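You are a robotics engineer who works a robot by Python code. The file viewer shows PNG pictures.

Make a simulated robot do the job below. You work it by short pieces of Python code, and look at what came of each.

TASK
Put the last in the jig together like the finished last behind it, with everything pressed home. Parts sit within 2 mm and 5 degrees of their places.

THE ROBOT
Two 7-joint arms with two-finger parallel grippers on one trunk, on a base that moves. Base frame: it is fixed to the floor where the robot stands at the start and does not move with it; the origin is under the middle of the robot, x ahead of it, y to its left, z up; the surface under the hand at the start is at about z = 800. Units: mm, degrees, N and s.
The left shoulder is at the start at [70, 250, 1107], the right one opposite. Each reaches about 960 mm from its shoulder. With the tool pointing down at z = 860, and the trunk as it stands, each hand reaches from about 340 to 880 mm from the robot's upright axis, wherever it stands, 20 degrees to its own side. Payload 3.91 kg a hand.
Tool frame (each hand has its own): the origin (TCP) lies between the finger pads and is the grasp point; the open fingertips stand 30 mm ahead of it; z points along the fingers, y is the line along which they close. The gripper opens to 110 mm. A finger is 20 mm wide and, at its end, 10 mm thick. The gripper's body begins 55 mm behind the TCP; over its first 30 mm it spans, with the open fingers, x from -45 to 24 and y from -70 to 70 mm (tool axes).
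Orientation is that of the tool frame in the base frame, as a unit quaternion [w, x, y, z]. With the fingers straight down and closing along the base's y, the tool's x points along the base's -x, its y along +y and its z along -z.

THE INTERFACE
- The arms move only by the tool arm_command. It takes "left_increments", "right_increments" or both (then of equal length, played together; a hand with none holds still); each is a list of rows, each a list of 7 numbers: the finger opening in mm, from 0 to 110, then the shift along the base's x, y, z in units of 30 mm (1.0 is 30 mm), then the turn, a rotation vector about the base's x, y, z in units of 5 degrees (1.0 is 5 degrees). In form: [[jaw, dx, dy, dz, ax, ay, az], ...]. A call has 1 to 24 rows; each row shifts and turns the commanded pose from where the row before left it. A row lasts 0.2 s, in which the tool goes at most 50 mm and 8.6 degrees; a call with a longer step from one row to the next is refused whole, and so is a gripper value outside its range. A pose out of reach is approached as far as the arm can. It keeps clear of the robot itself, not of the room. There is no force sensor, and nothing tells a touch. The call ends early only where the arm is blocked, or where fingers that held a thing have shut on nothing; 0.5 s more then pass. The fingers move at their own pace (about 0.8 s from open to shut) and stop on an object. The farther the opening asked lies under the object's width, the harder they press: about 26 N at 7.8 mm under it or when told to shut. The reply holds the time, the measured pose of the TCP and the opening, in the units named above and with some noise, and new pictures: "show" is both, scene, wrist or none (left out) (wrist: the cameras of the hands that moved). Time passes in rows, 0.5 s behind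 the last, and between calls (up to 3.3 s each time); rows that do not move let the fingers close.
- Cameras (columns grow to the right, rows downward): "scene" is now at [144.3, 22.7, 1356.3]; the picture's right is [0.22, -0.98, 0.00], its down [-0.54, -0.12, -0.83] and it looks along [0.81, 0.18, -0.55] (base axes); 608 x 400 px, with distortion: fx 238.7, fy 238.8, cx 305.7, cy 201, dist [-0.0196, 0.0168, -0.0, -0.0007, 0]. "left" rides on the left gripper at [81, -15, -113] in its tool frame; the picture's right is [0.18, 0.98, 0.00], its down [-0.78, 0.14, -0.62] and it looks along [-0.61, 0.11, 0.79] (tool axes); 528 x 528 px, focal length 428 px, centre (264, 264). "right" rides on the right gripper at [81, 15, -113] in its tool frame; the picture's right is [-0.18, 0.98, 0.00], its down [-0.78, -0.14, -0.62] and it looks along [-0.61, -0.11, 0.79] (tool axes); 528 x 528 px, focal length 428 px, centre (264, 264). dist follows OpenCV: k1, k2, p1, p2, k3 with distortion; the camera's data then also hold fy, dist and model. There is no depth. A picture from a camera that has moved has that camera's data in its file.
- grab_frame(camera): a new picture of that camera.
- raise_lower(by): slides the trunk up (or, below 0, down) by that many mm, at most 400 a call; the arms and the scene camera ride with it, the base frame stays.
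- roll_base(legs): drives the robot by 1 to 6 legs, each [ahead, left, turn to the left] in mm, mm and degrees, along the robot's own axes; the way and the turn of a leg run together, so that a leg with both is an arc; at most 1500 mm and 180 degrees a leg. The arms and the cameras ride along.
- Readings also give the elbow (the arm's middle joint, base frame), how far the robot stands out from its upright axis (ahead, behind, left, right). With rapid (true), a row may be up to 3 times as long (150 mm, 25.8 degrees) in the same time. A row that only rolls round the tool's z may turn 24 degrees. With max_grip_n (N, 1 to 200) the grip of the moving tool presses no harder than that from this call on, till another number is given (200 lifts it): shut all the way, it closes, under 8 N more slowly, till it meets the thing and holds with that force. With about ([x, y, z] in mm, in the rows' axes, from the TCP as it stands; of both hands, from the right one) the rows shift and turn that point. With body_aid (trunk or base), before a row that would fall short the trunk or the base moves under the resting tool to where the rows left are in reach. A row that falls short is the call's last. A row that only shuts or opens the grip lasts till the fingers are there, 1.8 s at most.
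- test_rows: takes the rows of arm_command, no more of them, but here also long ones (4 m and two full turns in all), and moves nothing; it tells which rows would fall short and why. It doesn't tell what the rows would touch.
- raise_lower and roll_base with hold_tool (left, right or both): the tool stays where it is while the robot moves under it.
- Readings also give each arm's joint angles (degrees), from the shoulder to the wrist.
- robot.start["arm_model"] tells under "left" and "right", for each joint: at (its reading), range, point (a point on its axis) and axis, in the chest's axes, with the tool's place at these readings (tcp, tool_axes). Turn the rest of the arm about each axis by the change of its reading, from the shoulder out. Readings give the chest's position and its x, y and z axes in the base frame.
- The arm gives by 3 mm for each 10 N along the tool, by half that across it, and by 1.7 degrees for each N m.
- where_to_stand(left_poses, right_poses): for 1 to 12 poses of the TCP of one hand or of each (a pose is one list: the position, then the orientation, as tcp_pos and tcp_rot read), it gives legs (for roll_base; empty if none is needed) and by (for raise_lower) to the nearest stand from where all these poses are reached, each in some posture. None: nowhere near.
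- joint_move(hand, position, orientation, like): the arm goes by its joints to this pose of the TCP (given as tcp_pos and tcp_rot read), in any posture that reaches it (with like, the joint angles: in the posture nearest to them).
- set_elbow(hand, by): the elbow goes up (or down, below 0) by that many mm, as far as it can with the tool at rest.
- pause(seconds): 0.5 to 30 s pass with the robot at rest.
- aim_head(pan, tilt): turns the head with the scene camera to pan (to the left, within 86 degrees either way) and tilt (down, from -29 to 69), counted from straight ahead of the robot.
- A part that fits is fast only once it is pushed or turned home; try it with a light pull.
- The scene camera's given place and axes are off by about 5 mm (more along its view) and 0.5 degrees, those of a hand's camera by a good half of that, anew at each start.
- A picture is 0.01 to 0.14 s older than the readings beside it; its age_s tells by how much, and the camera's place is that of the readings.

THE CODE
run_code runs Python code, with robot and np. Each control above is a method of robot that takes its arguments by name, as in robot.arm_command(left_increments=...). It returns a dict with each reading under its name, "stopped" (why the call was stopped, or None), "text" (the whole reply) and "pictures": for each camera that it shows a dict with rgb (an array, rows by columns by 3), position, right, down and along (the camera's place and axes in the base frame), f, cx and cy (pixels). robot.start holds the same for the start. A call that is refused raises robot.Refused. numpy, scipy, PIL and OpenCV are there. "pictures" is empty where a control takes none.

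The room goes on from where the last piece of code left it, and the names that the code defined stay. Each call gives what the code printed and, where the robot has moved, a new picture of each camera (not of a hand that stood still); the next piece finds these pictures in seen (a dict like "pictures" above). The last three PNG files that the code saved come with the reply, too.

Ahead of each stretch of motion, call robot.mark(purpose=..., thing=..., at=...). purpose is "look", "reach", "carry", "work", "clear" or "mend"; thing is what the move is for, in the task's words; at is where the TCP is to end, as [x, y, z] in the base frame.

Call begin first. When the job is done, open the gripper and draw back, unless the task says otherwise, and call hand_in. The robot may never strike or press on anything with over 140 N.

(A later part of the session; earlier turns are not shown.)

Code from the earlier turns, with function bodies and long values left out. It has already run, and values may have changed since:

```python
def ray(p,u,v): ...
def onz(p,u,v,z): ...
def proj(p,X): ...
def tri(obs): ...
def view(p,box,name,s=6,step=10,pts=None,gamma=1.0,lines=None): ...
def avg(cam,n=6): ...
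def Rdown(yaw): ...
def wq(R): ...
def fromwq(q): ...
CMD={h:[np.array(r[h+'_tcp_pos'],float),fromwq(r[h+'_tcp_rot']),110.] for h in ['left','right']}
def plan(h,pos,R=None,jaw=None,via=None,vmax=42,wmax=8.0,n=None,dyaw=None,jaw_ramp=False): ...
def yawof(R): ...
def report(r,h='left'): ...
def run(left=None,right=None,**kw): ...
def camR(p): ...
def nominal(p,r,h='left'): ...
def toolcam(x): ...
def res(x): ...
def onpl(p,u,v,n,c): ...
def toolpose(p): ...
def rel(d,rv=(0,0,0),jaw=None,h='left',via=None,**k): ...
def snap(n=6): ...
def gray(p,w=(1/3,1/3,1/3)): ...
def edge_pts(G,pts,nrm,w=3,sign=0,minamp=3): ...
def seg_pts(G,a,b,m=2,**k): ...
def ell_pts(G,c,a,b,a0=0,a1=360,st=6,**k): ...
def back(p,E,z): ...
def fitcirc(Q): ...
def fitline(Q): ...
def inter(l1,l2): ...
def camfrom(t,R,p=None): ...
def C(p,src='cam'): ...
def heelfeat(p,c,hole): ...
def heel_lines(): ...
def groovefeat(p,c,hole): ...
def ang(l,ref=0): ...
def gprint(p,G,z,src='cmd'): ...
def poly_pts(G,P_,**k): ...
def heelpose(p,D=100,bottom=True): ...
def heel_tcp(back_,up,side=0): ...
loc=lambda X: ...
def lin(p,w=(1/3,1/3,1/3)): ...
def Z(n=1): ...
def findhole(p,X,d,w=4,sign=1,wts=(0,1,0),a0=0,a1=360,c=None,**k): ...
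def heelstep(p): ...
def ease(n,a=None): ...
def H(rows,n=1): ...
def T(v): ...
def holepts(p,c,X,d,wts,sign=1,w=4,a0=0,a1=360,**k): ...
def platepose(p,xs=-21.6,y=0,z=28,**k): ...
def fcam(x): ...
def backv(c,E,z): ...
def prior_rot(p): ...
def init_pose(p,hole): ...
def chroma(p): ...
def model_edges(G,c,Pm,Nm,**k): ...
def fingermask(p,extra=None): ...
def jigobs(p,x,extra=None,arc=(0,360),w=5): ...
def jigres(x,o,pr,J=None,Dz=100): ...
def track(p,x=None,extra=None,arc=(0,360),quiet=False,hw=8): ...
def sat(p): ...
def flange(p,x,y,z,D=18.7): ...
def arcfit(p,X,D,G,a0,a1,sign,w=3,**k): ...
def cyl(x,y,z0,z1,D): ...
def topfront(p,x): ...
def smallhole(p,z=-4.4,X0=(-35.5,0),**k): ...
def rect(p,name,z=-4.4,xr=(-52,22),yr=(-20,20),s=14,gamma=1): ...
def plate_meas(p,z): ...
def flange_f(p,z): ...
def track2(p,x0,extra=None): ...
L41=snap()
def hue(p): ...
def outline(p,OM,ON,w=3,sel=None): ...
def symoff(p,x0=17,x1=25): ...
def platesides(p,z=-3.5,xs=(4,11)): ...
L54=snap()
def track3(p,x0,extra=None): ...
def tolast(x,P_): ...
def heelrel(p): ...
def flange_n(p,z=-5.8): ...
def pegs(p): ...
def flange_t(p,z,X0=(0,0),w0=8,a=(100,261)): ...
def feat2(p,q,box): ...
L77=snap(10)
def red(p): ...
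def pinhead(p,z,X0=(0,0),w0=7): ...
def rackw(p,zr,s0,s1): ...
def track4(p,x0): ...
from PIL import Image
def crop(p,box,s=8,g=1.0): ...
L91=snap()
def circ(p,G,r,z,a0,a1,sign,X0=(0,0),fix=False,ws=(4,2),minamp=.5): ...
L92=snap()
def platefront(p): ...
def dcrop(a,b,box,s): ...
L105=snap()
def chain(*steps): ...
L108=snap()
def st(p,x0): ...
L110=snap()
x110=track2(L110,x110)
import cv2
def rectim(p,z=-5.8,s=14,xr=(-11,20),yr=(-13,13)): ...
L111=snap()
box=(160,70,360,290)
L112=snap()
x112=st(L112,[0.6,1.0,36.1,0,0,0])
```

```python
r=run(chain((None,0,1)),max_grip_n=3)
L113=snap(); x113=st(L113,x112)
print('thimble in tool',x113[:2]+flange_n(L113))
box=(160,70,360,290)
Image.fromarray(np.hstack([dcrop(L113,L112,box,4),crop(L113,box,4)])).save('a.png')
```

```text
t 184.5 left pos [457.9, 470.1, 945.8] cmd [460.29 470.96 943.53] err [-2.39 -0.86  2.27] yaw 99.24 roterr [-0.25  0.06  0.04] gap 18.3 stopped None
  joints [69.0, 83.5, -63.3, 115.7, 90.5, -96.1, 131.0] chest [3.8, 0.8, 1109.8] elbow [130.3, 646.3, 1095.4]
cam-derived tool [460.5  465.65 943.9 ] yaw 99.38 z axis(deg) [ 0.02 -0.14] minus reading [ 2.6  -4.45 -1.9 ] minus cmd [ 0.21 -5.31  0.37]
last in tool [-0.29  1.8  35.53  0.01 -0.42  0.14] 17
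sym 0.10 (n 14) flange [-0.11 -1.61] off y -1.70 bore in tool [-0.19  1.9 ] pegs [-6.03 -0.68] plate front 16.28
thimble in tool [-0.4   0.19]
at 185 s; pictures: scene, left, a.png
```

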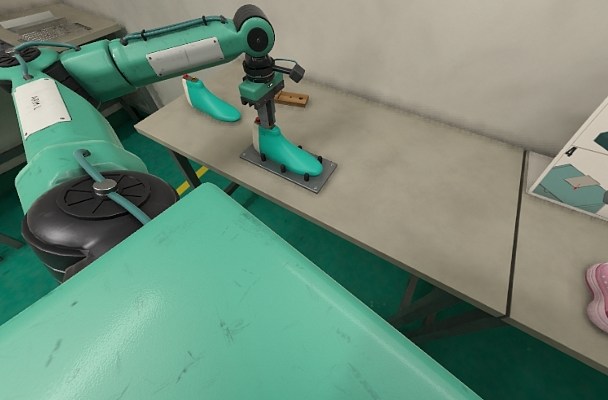

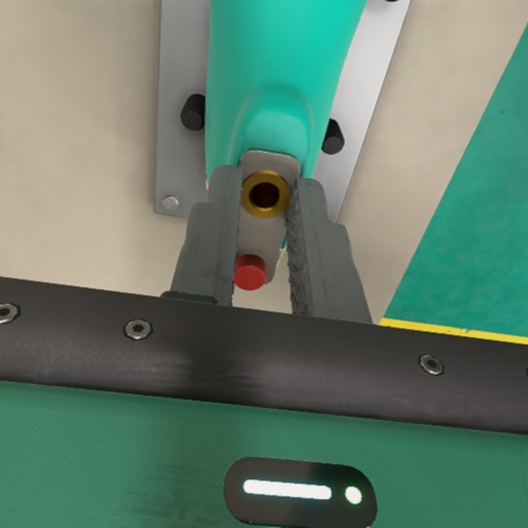

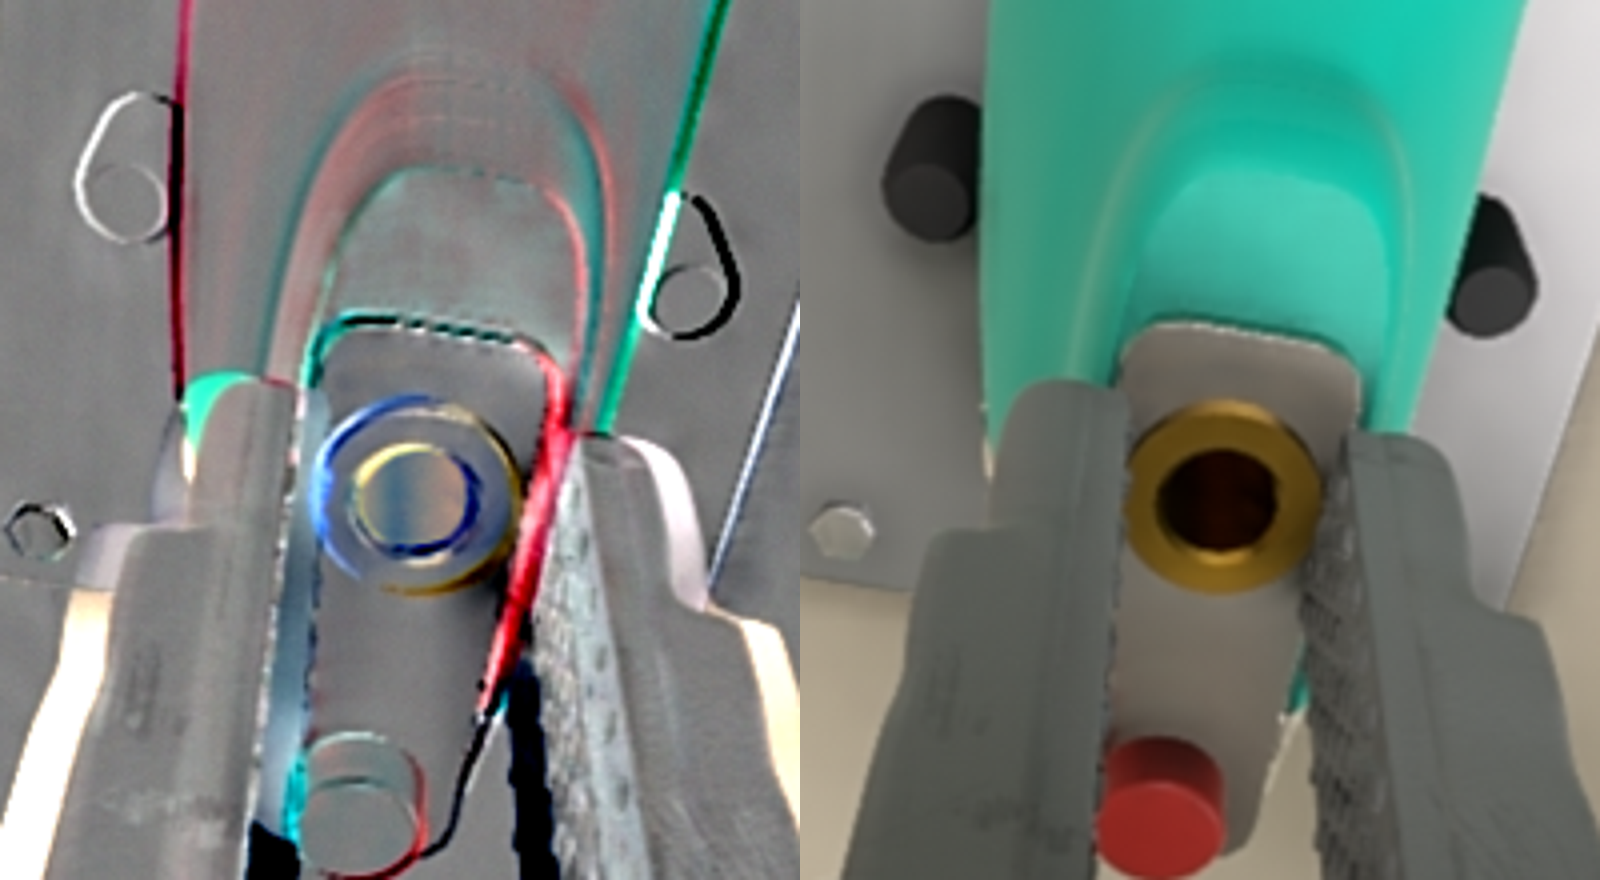

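```python
robot.mark(purpose="work", thing="thimble", at=[459.2,470.8,944.5])
S113=avg('scene',8)
r=run(chain(([0.0,1.1,-0.9],0,4),(None,0,1)))
L114=snap(); x114=st(L114,x113)
print('thimble in tool',x114[:2]+flange_n(L114))
box=(160,70,360,290)
Image.fromarray(np.hstack([dcrop(L114,L113,box,4),crop(L114,box,4)])).save('a.png')
```

```text
t 186.3 left pos [457.1, 470.5, 947.5] cmd [459.21 470.78 944.43] err [-2.11 -0.28  3.07] yaw 99.17 roterr [-0.34  0.14 -0.03] gap 8.4 stopped stopped in row 5 (left hand): the held thing left the tool; the commanded pose is now the measured one
  joints [69.1, 83.7, -63.2, 115.8, 90.8, -96.3, 130.9] chest [3.8, 0.9, 1109.8] elbow [134.3, 645.8, 1096.5]
t: 186.3
left_tcp_pos: [457.1, 470.5, 947.5]
left_tcp_rot: [0.003, 0.761, -0.648, 0.001]
left_finger_gap: 8.4
left_joint angles: [69.1, 83.7, -63.2, 115.8, 90.8, -96.3, 130.9]
left_elbow: [134.3, 645.8, 1096.5]
right_tcp_pos: [476.5, -189.6, 1116.4]
right_tcp_rot: [-0.001, 0.0, 1.0, -0.001]
right_finger_gap: 110.2
right_joint angles: [111.3, 46.1, -84.1, 114.2, -67.4, 102.9, -108.6]
right_elbow: [340.4, -524.7, 1217.6]
left joints allow a turn about the tool's z of: [300.0, -40.0]
trunk travel left (down, up): [-545.0, 395.0]
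robot x, y, heading: [-1.4, -3.2, 0.2]
stands out: [526.0, 290.0, 720.0, 595.0]
chest position: [3.8, 0.9, 1109.8]
chest axes: [[1.0, 0.0, -0.003], [0.0, 1.0, -0.0009], [0.003, 0.0009, 1.0]]
head pan, tilt: [39.9, 54.9]
stopped in row 5 (left hand): the held thing left the tool; the commanded pose is now the measured one
cam-derived tool [460.06 467.69 947.69] yaw 99.39 z axis(deg) [-0.07 -0.39] minus reading [ 2.96 -2.81  0.19] minus cmd [ 0.85 -3.09  3.26]
last in tool [ 0.42  0.32 37.43  0.12 -0.61  0.16] 17
sym -0.70 (n 28) flange [ 0.01 -1.1 ] off y -0.41 bore in tool [ 0.52 -0.37] pegs [-6.05 -0.58] plate front 16.31
thimble in tool [ 0.43 -0.78]
at 187 s; pictures: scene, left, a.png
```

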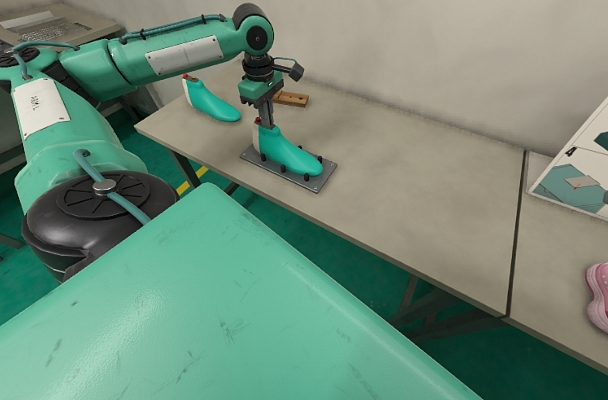

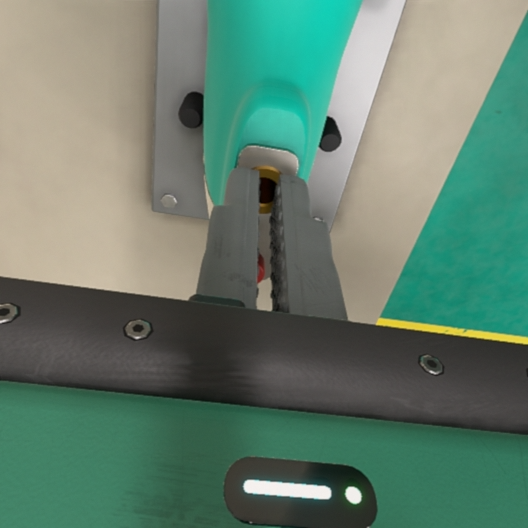

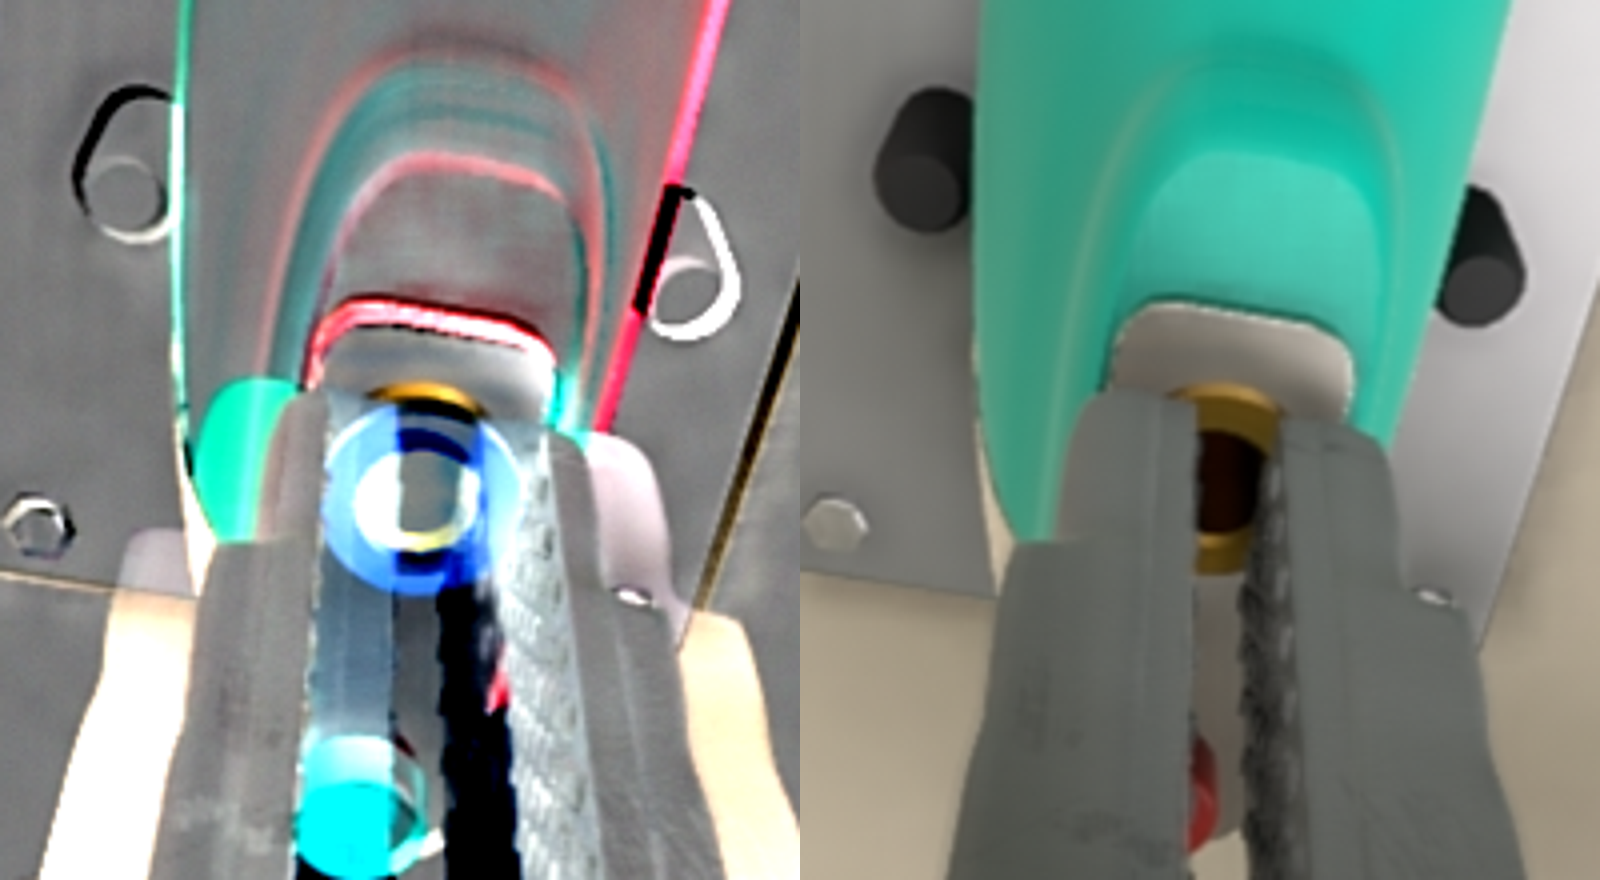

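```python
CMD['left'][0]=np.array([459.3,471.4,947.5]); CMD['left'][2]=8.4
robot.mark(purpose="work", thing="thimble", at=[460.0,471.2,944.0])
r=run(chain((None,23.5,1),([0.2,-0.6,1.7],23.5,2),(None,23.5,1)),max_grip_n=200)
L115=snap(); x115=st(L115,[0.2,1.1,35.8,0,0,0])
print('thimble in tool',x115[:2]+flange_n(L115))
Image.fromarray(np.hstack([rectim(p) for p in (L108,L111,L115)])).save('b.png')
```

```text
t 187.9 left pos [459.1, 469.6, 944.5] cmd [459.92 471.3  945.8 ] err [-0.82 -1.7  -1.3 ] yaw 99.25 roterr [-0.34  0.14  0.04] gap 23.9 stopped None
  joints [69.0, 83.5, -63.2, 115.6, 90.8, -96.2, 130.9] chest [3.9, 0.8, 1109.8] elbow [129.5, 642.7, 1098.2]
cam-derived tool [461.18 467.01 945.51] yaw 99.20 z axis(deg) [-0.17 -0.35] minus reading [ 2.08 -2.59  1.01] minus cmd [ 1.25 -4.29 -0.29]
last in tool [-0.43  0.75 36.    0.17 -0.63  0.2 ] 17
sym -0.58 (n 29) flange [-0.05 -0.95] off y -0.37 bore in tool [-0.33  0.17] pegs [-6.13 -0.5 ] plate front 16.29
thimble in tool [-0.49 -0.2 ]
at 188 s; pictures: scene, left, b.png
```

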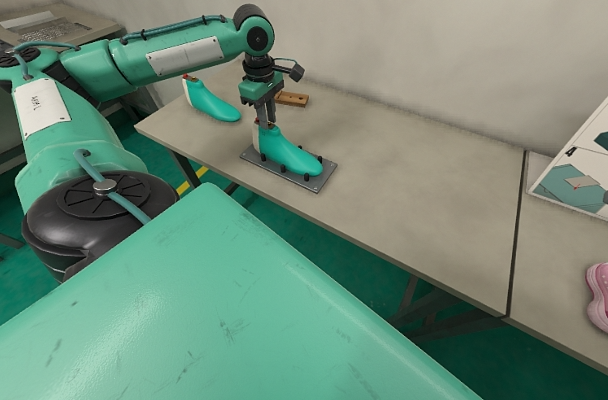

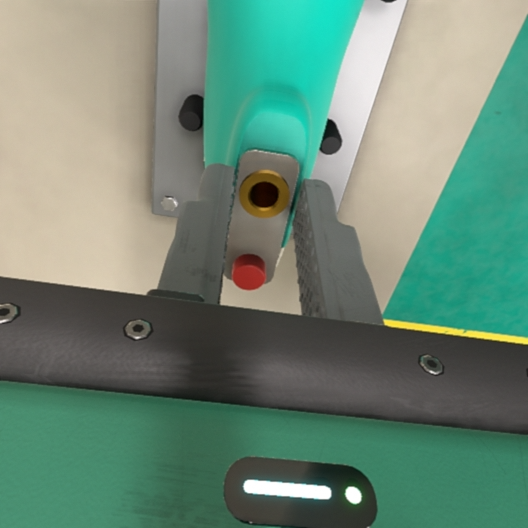

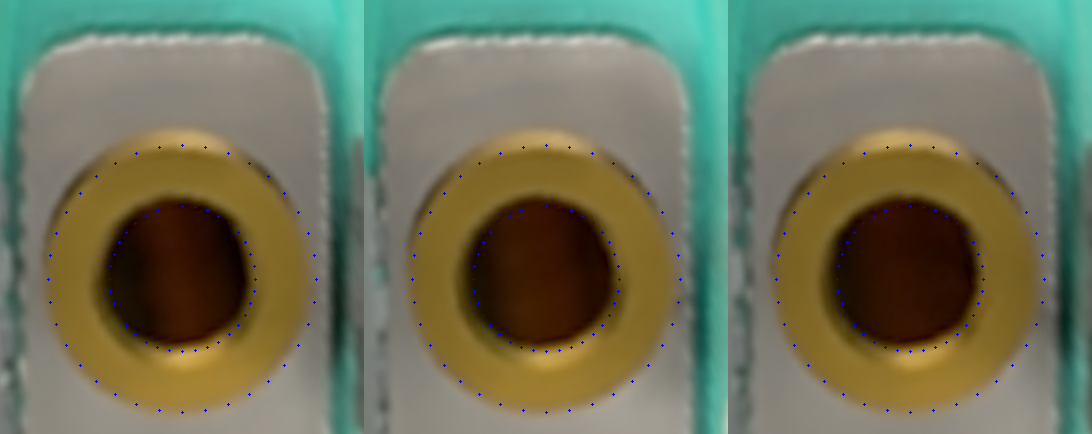

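```python
r=run(chain((None,19.5,1),([0,0,1.6],19.5,2),(None,19.5,1),(None,0,1)),max_grip_n=1.5)
L116=snap(); x116=st(L116,[-0.3,1.1,35,0,0,0])
print('thimble in tool',x116[:2]+flange_n(L116))
box=(160,70,360,290)
Image.fromarray(np.hstack([dcrop(L116,L115,box,4),crop(L116,box,4)])).save('a.png')
```

```text
t 189.5 left pos [457.6, 469.2, 943.1] cmd [459.92 471.3  944.2 ] err [-2.32 -2.1  -1.1 ] yaw 99.24 roterr [-0.25  0.06  0.04] gap 18.2 stopped None
  joints [68.8, 83.6, -63.2, 115.8, 90.5, -95.9, 130.9] chest [3.6, 0.7, 1109.8] elbow [129.5, 642.7, 1098.2]
cam-derived tool [461.41 466.94 944.32] yaw 99.27 z axis(deg) [ 0.09 -0.17] minus reading [ 3.81 -2.26  1.22] minus cmd [ 1.48 -4.35  0.12]
last in tool [-0.7   1.01 34.97 -0.02 -0.48  0.17] 17
sym -0.59 (n 29) flange [-0.03 -0.95] off y -0.36 bore in tool [-0.6   0.42] pegs [-5.84 -0.56] plate front 16.30
thimble in tool [-0.74  0.06]
at 190 s; pictures: scene, left, a.png
```

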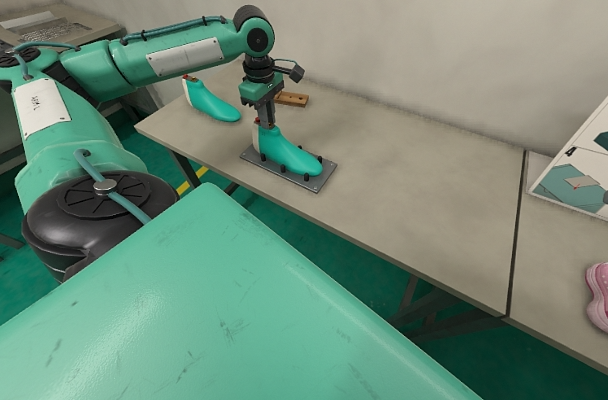

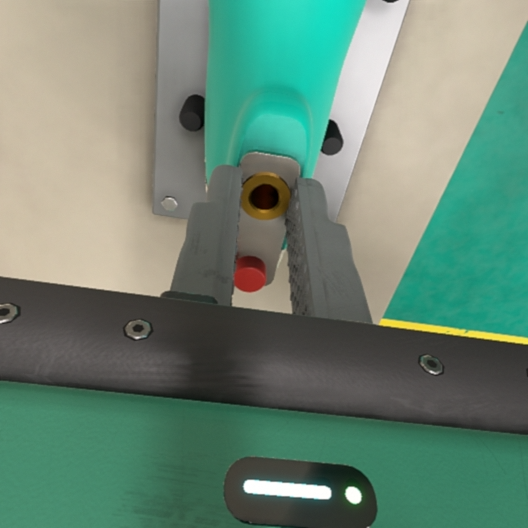

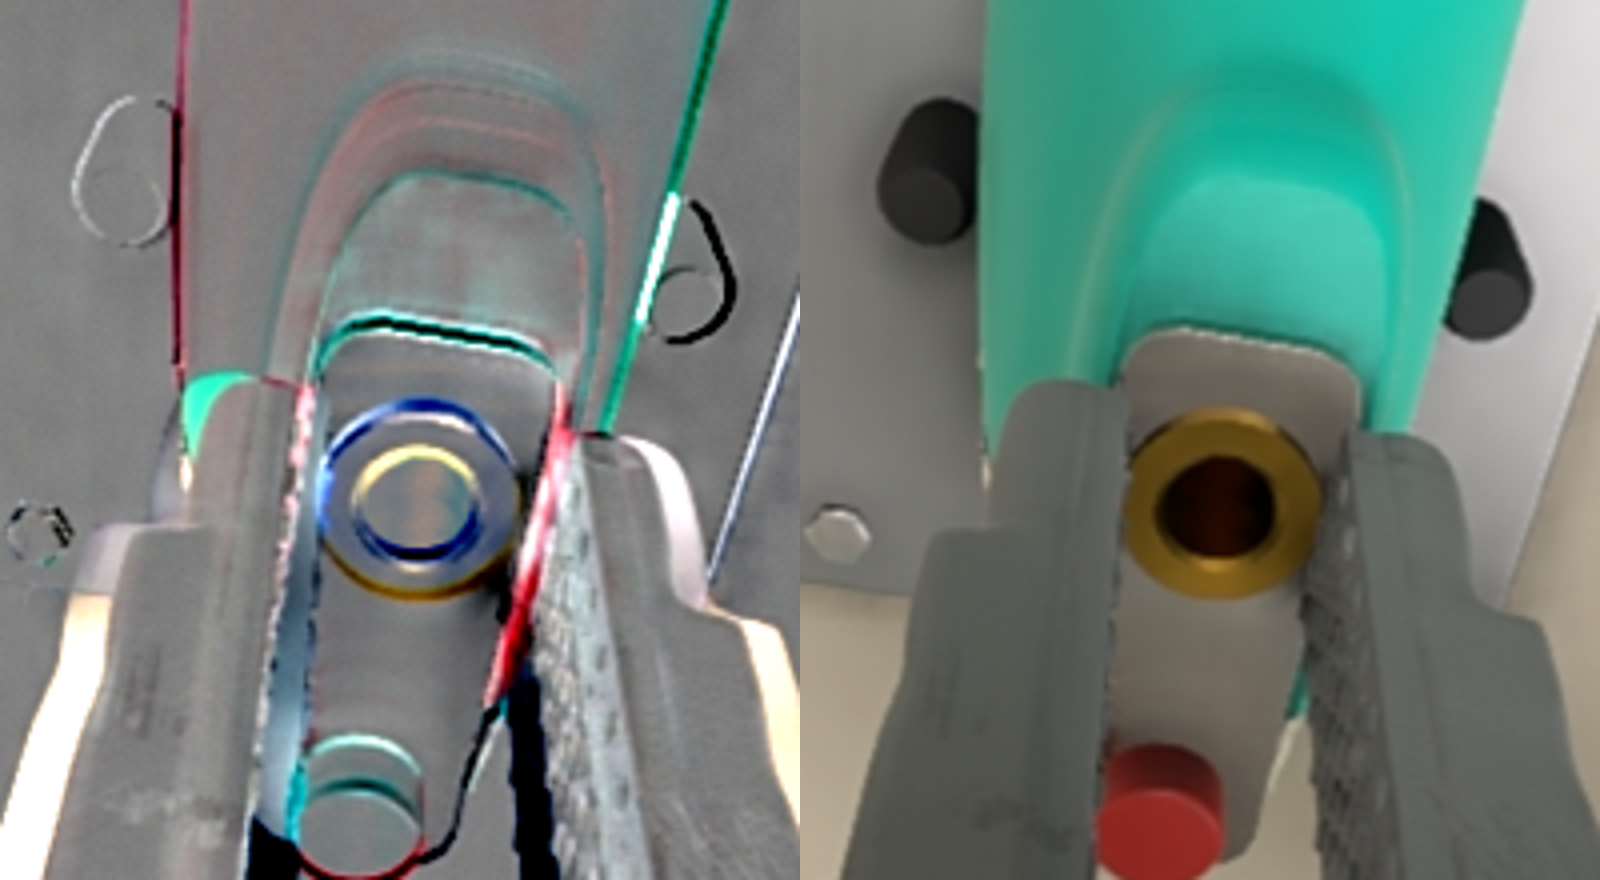

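```python
r=run(chain(([0,0,-1.1],0,3),(None,0,1)))
L117=snap(); x117=st(L117,x116)
print('thimble in tool',x117[:2]+flange_n(L117))
box=(160,70,360,290)
Image.fromarray(np.hstack([dcrop(L117,L116,box,4),crop(L117,box,4)])).save('a.png')
```

```text
t 190.4 left pos [457.9, 469.3, 943.1] cmd [459.92 471.3  945.3 ] err [-2.02 -2.   -2.2 ] yaw 99.17 roterr [-0.34  0.14 -0.03] gap 18.2 stopped None
  joints [68.8, 83.5, -63.2, 115.7, 90.6, -96.0, 130.9] chest [3.9, 0.9, 1109.7] elbow [129.5, 642.7, 1098.2]
cam-derived tool [461.65 467.   944.37] yaw 99.25 z axis(deg) [ 0.   -0.24] minus reading [ 3.75 -2.3   1.27] minus cmd [ 1.73 -4.29 -0.93]
last in tool [-0.67  0.95 34.92  0.07 -0.56  0.19] 17
sym -0.56 (n 29) flange [-0.03 -0.95] off y -0.39 bore in tool [-0.57  0.4 ] pegs [-5.9  -0.51] plate front 16.28
thimble in tool [-0.7  0. ]
at 190 s; pictures: scene, a.png
```

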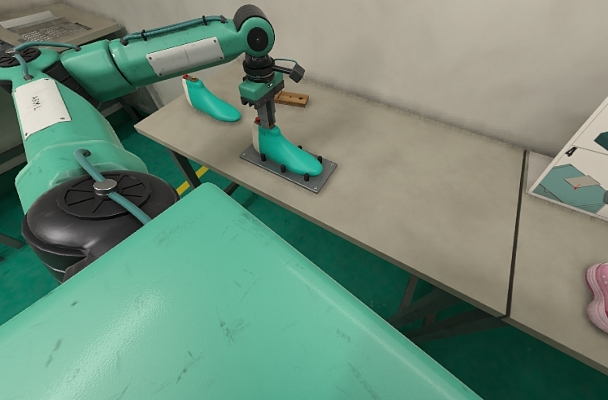

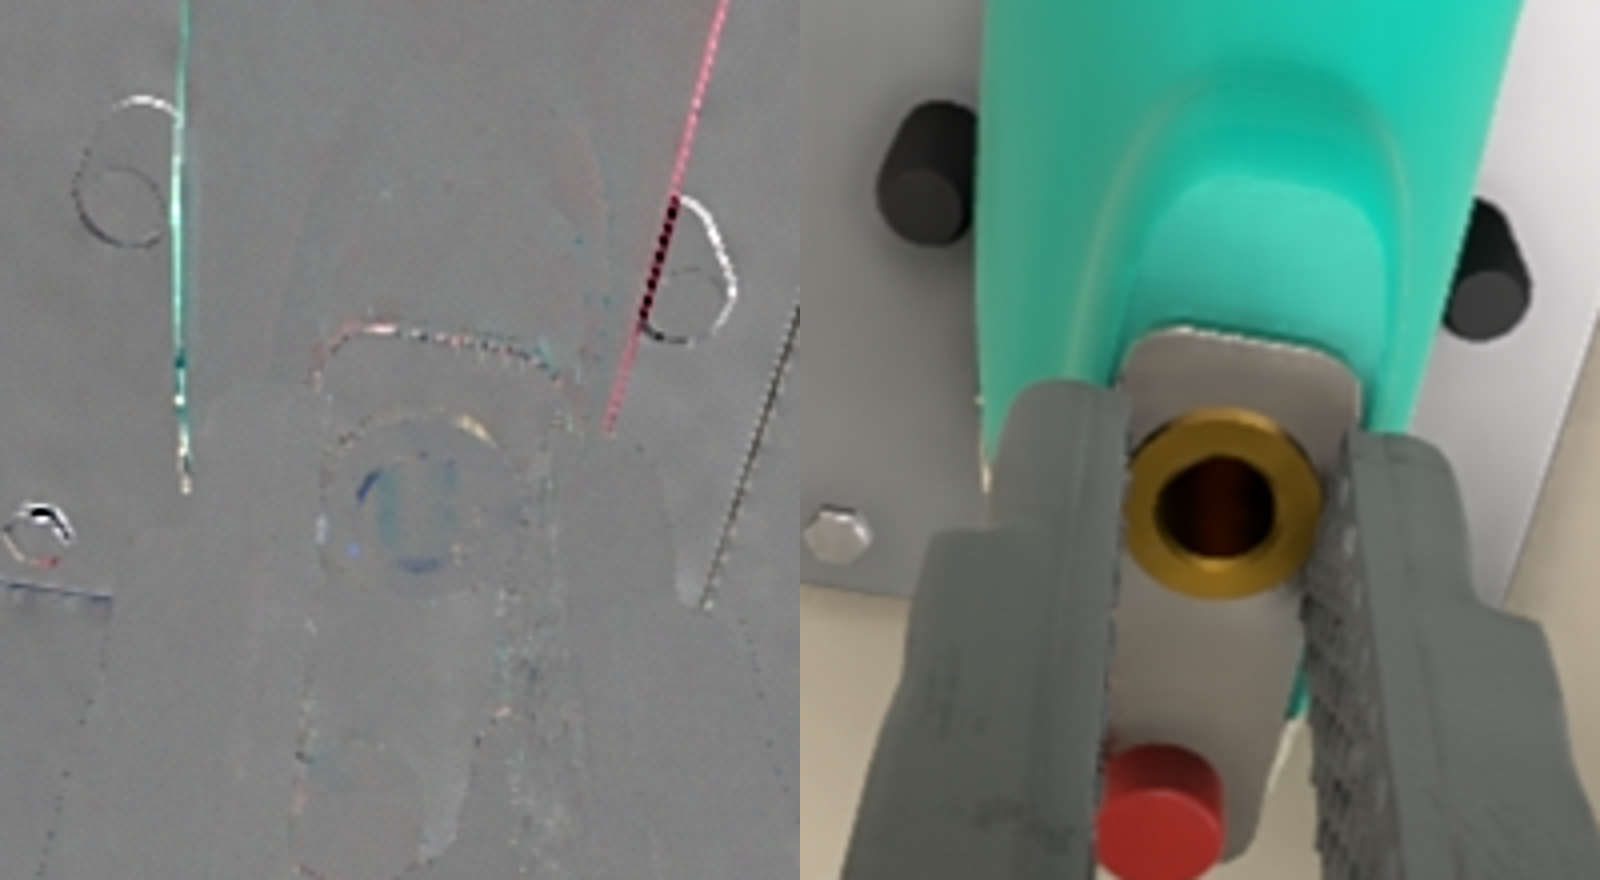

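```python
r=run(chain(([0,0,-1.0],0,3),(None,0,1)))
L118=snap(); x118=st(L118,x117)
print('thimble in tool',x118[:2]+flange_n(L118))
box=(160,70,360,290)
Image.fromarray(np.hstack([dcrop(L118,L117,box,4),crop(L118,box,4)])).save('a.png')
```

```text
t 191.4 left pos [458.4, 468.1, 945.7] cmd [459.92 471.3  946.3 ] err [-1.52 -3.2  -0.6 ] yaw 99.17 roterr [-0.32 -0.03 -0.03] gap 18.2 stopped None
  joints [68.9, 83.5, -63.1, 115.8, 90.7, -96.2, 131.0] chest [3.8, 0.8, 1109.8] elbow [129.5, 642.7, 1098.2]
cam-derived tool [461.53 465.24 945.13] yaw 99.22 z axis(deg) [-0.07 -0.38] minus reading [ 3.13 -2.86 -0.57] minus cmd [ 1.61 -6.05 -1.17]
last in tool [-0.8   0.87 36.2   0.04 -0.63  0.21] 17
sym -0.47 (n 28) flange [-0.06 -0.74] off y -0.27 bore in tool [-0.7  0.4] pegs [-5.8  -0.56] plate front 16.30
thimble in tool [-0.86  0.13]
at 191 s; pictures: scene, a.png
```

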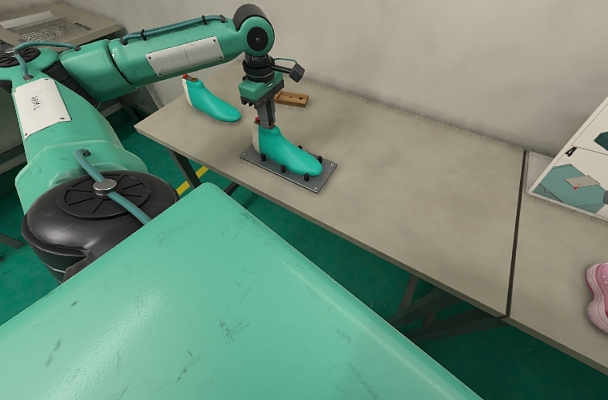

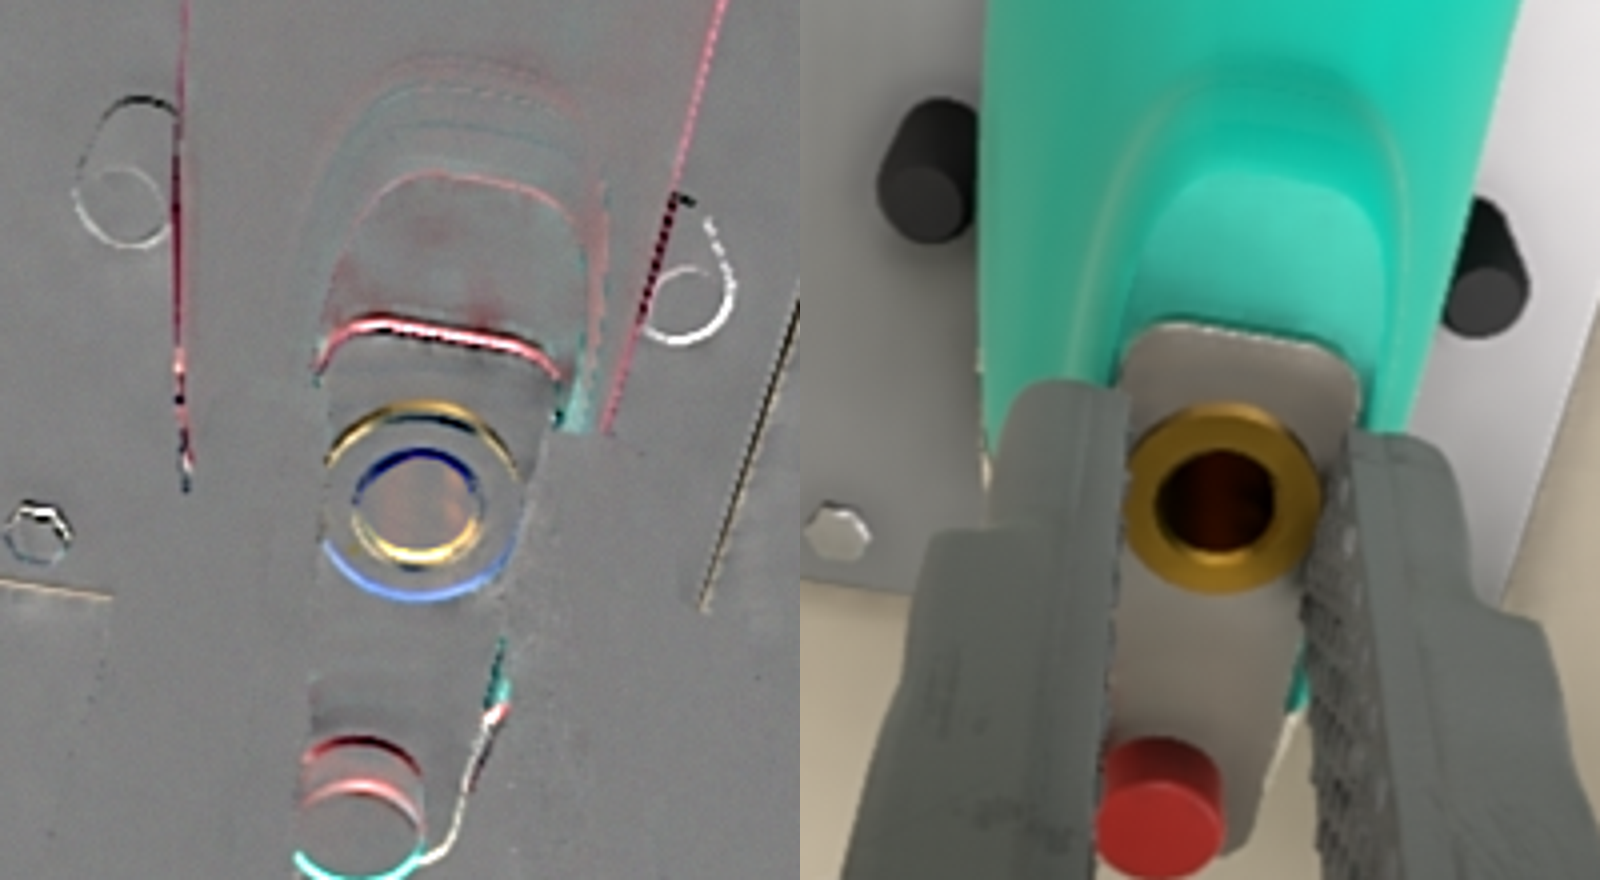

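```python
ims=[]
for k in ['L92','L105','L108','L111','L112','L115']:
    p=globals()[k]; s_=symoff(p)[0]
    pt=circ(p,red(p),6.85,-9.9,110,251,1,X0=(-36.5,s_),fix=True)
    pb=circ(p,red(p),6.85,-3.2,-50,51,1,X0=(-36.5,s_),fix=True)
    c=fcam(p['x']); s=12; xr=(-48,-8); yr=(-15,17)
    X,Y=np.meshgrid(np.arange(xr[1],xr[0],-1/s)+pt[0]+36.5,np.arange(yr[0],yr[1],1/s)+pt[1],indexing='ij')
    uv=proj(c,np.c_[X.ravel(),Y.ravel(),0*X.ravel()]).reshape(*X.shape,2).astype(np.float32)
    im=np.clip(cv2.remap(np.asarray(p['rgb'],np.float32),uv[...,0],uv[...,1],cv2.INTER_CUBIC),0,255).astype(np.uint8)
    im[::24,::24]=(255,0,255); ims.append(im)
    xs=np.arange(-28,-19.5,.5)
    E=backv(c,model_edges(lin(p,(1,1,1)),c,np.c_[xs,0*xs+pt[1]+12+(xs+24)*0.12,0*xs],np.tile([0,1,0],(len(xs),1)),w=4,sign=-1,minamp=.5),0)
    a=np.polyfit(E[:,0]-pt[0]-12.5,E[:,1]-pt[1],1)
    print(k,'pin top',pt[:2],'foot',pb[:2],'pf-pin %.2f'%(platefront(p)-pt[0]),'heel edge - pin %.2f slope %.3f'%(a[1],a[0]),len(E),'pin-sym %.2f'%(pt[1]-s_))
Image.fromarray(np.vstack([np.hstack(ims[:3]),np.hstack(ims[3:])])).save('a.png')
```

```text
L92 pin top [-36.74   0.06] foot [-36.5   -0.09] pf-pin 53.07 heel edge - pin 12.53 slope -0.187 16 pin-sym 0.73
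L105 pin top [-36.72  -0.99] foot [-36.37  -1.13] pf-pin 52.98 heel edge - pin 12.07 slope -0.324 14 pin-sym 0.16
L108 pin top [-36.56  -0.79] foot [-36.22  -0.97] pf-pin 52.85 heel edge - pin 12.09 slope -0.200 13 pin-sym -0.12
L111 pin top [-36.57  -1.21] foot [-36.16  -1.34] pf-pin 52.82 heel edge - pin 11.63 slope -0.026 10 pin-sym -0.01
L112 pin top [-36.52  -1.  ] foot [-36.19  -1.17] pf-pin 52.80 heel edge - pin 12.00 slope -0.222 11 pin-sym 0.10
L115 pin top [-36.53  -0.7 ] foot [-36.21  -0.89] pf-pin 52.82 heel edge - pin 12.11 slope -0.206 15 pin-sym -0.12
at 191 s; pictures: a.png
```

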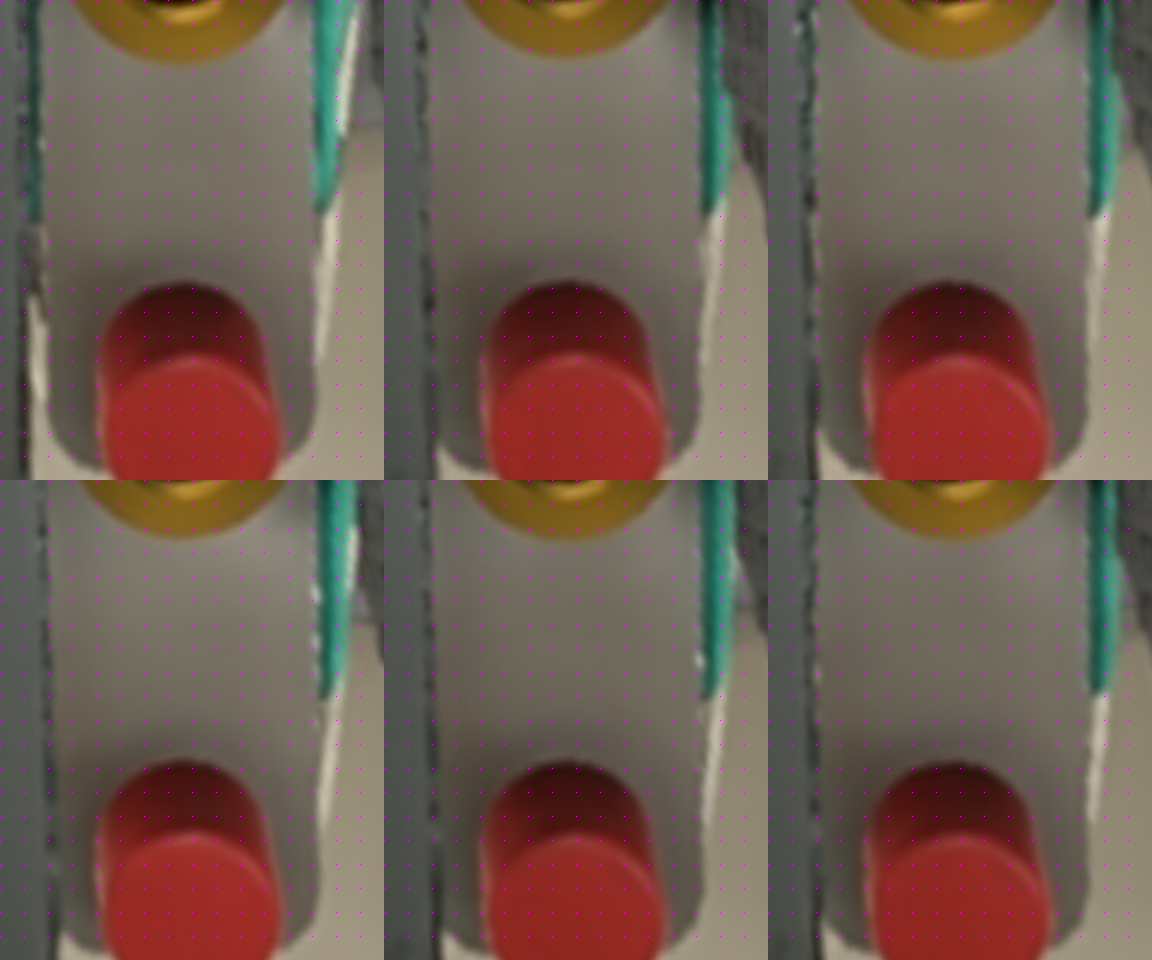

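```python
tgt=CMD['left'][0]+T([-37.0,0.2,0.5])
robot.mark(purpose="reach", thing="pin", at=[float(v) for v in tgt])
c0=CMD['left'][0].copy(); j0=CMD['left'][2]; CMD['left'][2]=23
rows=[[23,0,0,0,0,0,0]]+H(plan('left',tgt,jaw=23,via=[(c0+tgt)/2+[0,0,3]],n=6),1); CMD['left'][2]=j0
r=run(rows,max_grip_n=200)
L119=snap(); x119=track4(L119,[36.3,0,36.3,0,-.4,0]); print(pinhead(L119,x119[2]-9.9), symoff(L119), circ(L119,lin(L119,(0,0,1)),9.6,-5.8,80,281,1))
box=(190,20,350,240)
Image.fromarray(np.hstack([crop(L91,box,4),crop(L119,box,4)])).save('a.png')
```

```text
t 193.3 left pos [451.1, 505.3, 945.2] cmd [453.81 507.79 945.8 ] err [-2.71 -2.49 -0.6 ] yaw 99.17 roterr [-0.41  0.05 -0.03] gap 23.3 stopped None
  joints [67.7, 87.1, -62.9, 113.1, 91.2, -94.7, 125.0] chest [3.8, 0.9, 1109.8] elbow [111.1, 647.0, 1107.2]
cam-derived tool [454.67 502.92 945.33] yaw 99.24 z axis(deg) [-0.09 -0.39] minus reading [ 3.57 -2.38  0.13] minus cmd [ 0.86 -4.87 -0.47]
last in tool [36.72 -0.1  35.47  0.1  -0.64  0.1 ] jig offset 0.80 56
pin head [ 0.1   0.09 25.57] [ 0.34  0.08 14.09  0.04]
[ 0.1   0.09 25.57] (np.float64(0.31515014909653377), np.float64(11.039974695089821), 25, np.float64(0.03469747970404868)) [ 0.01  0.02 19.33  0.03]
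at 193 s; pictures: scene, left, a.png
```

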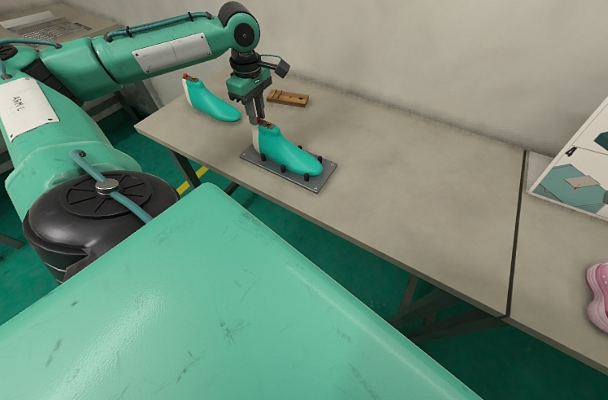

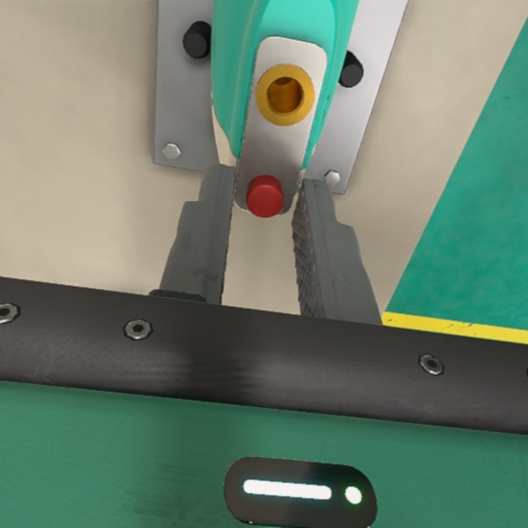

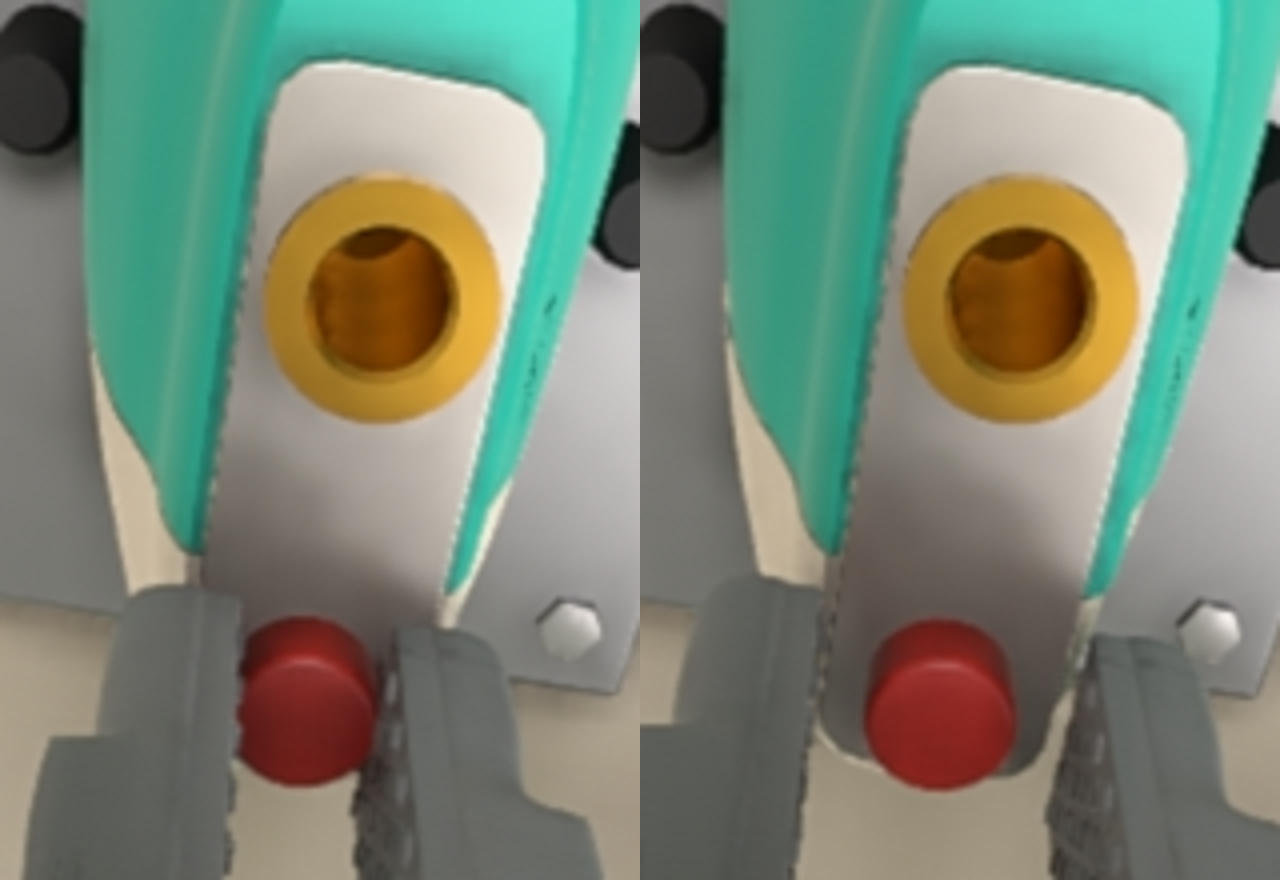

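```python
robot.mark(purpose="work", thing="pin", at=[453.8,507.8,948.3])
r=run(chain((None,0,1),([0,0,-2.5],0,5),(None,0,1)),max_grip_n=1)
L120=snap(); x120=track4(L120,[36.7,0,37.5,0,-.6,0]); print(pinhead(L120,x120[2]-9.9), symoff(L120), circ(L120,lin(L120,(0,0,1)),9.6,-5.8,80,281,1))
for p in (L119,L120):
    pb=circ(p,red(p),6.85,-3.2,-50,51,1,X0=(-36.5,0),fix=True); print('pin foot',pb,'plate front %.2f'%platefront(p))
box=(170,20,370,240)
Image.fromarray(np.hstack([dcrop(L120,L119,box,4),crop(L120,box,4)])).save('a.png')
```

```text
t 196.2 left pos [451.8, 505.3, 947.6] cmd [453.81 507.79 948.3 ] err [-2.01 -2.49 -0.7 ] yaw 99.41 roterr [-0.34  0.14  0.21] gap 13.7 stopped None
  joints [67.9, 87.1, -62.6, 113.2, 91.3, -95.2, 125.2] chest [4.0, 1.1, 1109.7] elbow [108.2, 649.7, 1106.1]
cam-derived tool [453.29 502.99 946.92] yaw 99.31 z axis(deg) [-0.09 -0.23] minus reading [ 1.49 -2.31 -0.68] minus cmd [-0.52 -4.8  -1.38]
last in tool [36.86 -0.13 38.14  0.12 -0.51  0.1 ] jig offset 0.69 56
pin head [ 0.17  0.46 28.24] [ 0.63  0.49 14.5   0.15]
[ 0.17  0.46 28.24] (np.float64(0.26074170124849394), np.float64(10.980481848322137), 24, np.float64(0.033915333982692523)) [ 0.01  0.02 19.32  0.04]
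pin foot [-36.     0.05  13.7    0.02] plate front 16.12
pin foot [-36.14   0.39  13.7    0.02] plate front 16.23
at 196 s; pictures: scene, left, a.png
```

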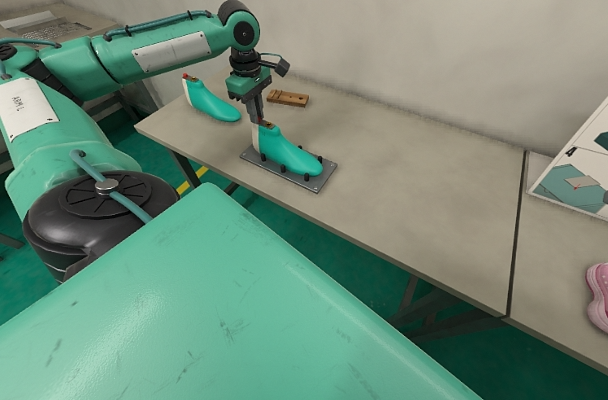

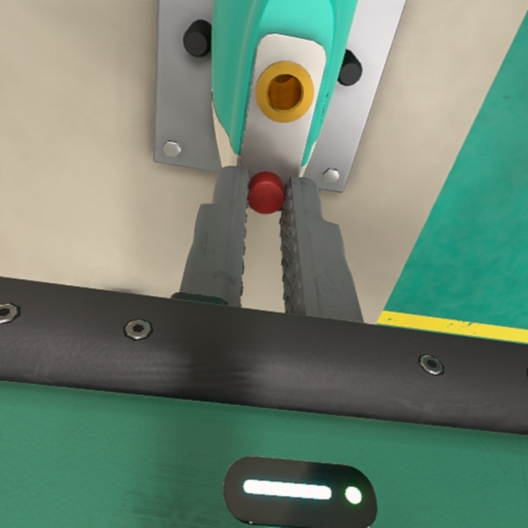

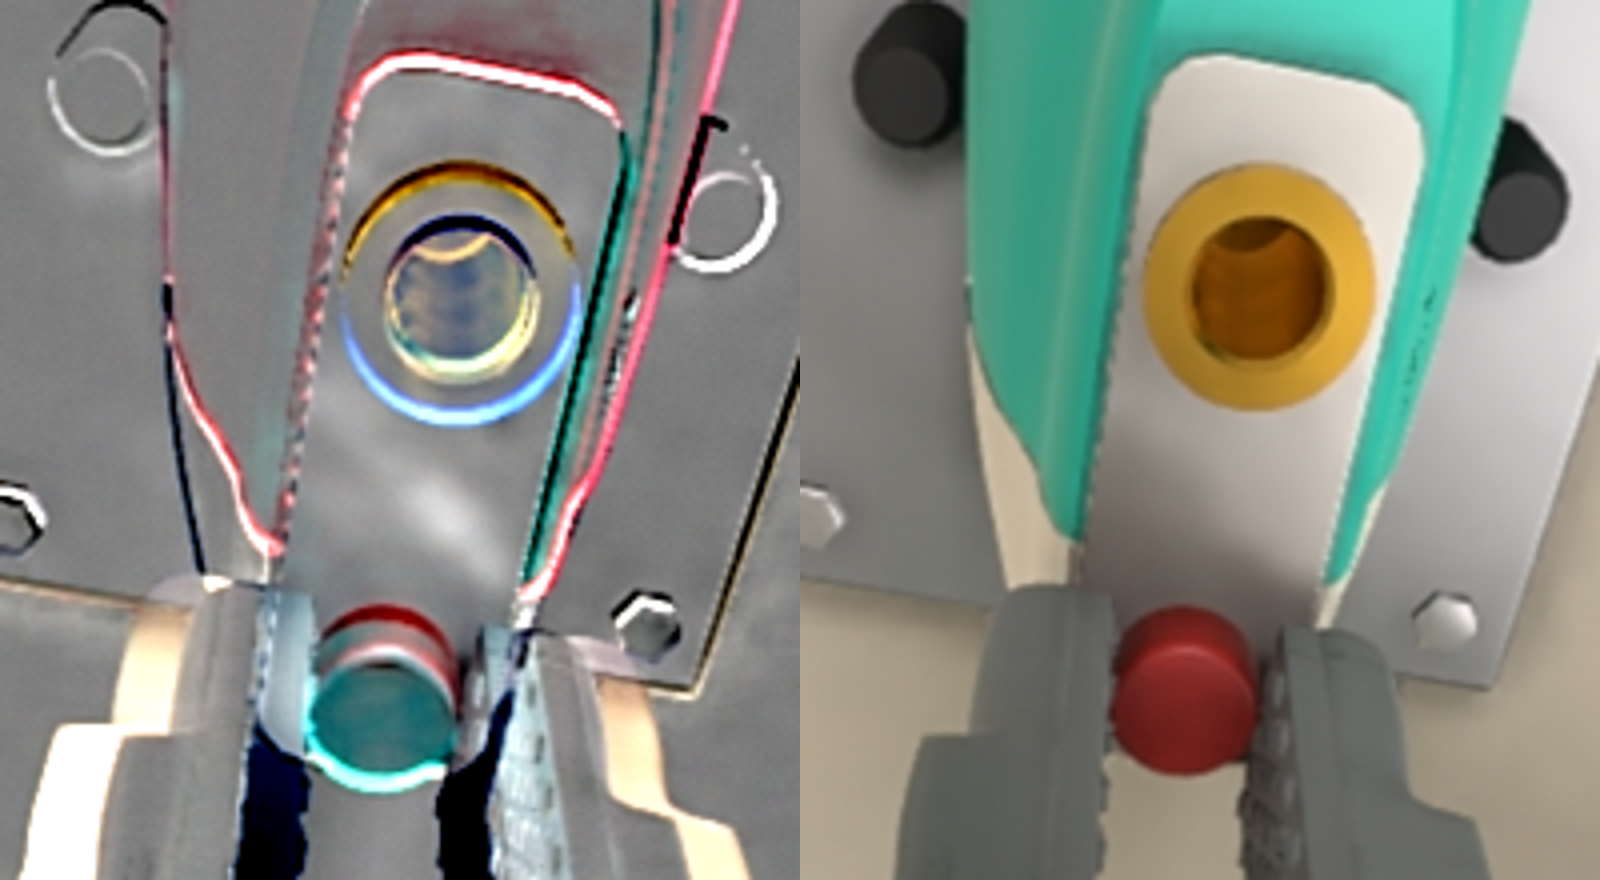

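```python
tgt=CMD['left'][0]+np.array([-40.0,0,130.0])
robot.mark(purpose="clear", thing="last", at=[float(v) for v in tgt])
c0=CMD['left'][0].copy(); j0=CMD['left'][2]; CMD['left'][2]=26
rows=[[26,0,0,0,0,0,0]]+plan('left',tgt,jaw=60,via=[c0+[0,0,30]],n=9); CMD['left'][2]=j0
r=run(rows,max_grip_n=200)
L121=snap(); S121=avg('scene',8)
view(L121,(100,0,400,260),'a.png',4,20)
view(S121,(165,55,345,205),'b.png',6,20)
```

```text
t 199.4 left pos [413.4, 507.5, 1076.7] cmd [ 413.81  507.79 1078.3 ] err [-0.41 -0.29 -1.6 ] yaw 99.33 roterr [-0.5   0.12  0.13] gap 59.7 stopped None
  joints [77.3, 87.6, -51.1, 113.8, 101.1, -113.9, 127.7] chest [3.7, 0.9, 1109.8] elbow [106.2, 648.8, 1116.4]
cam-derived tool [ 414.77  503.72 1077.91] yaw 99.27 z axis(deg) [-0.18 -0.43] minus reading [ 1.37 -3.78  1.21] minus cmd [ 0.96 -4.07 -0.39]
at 199 s; pictures: scene, left, a.png, b.png
```

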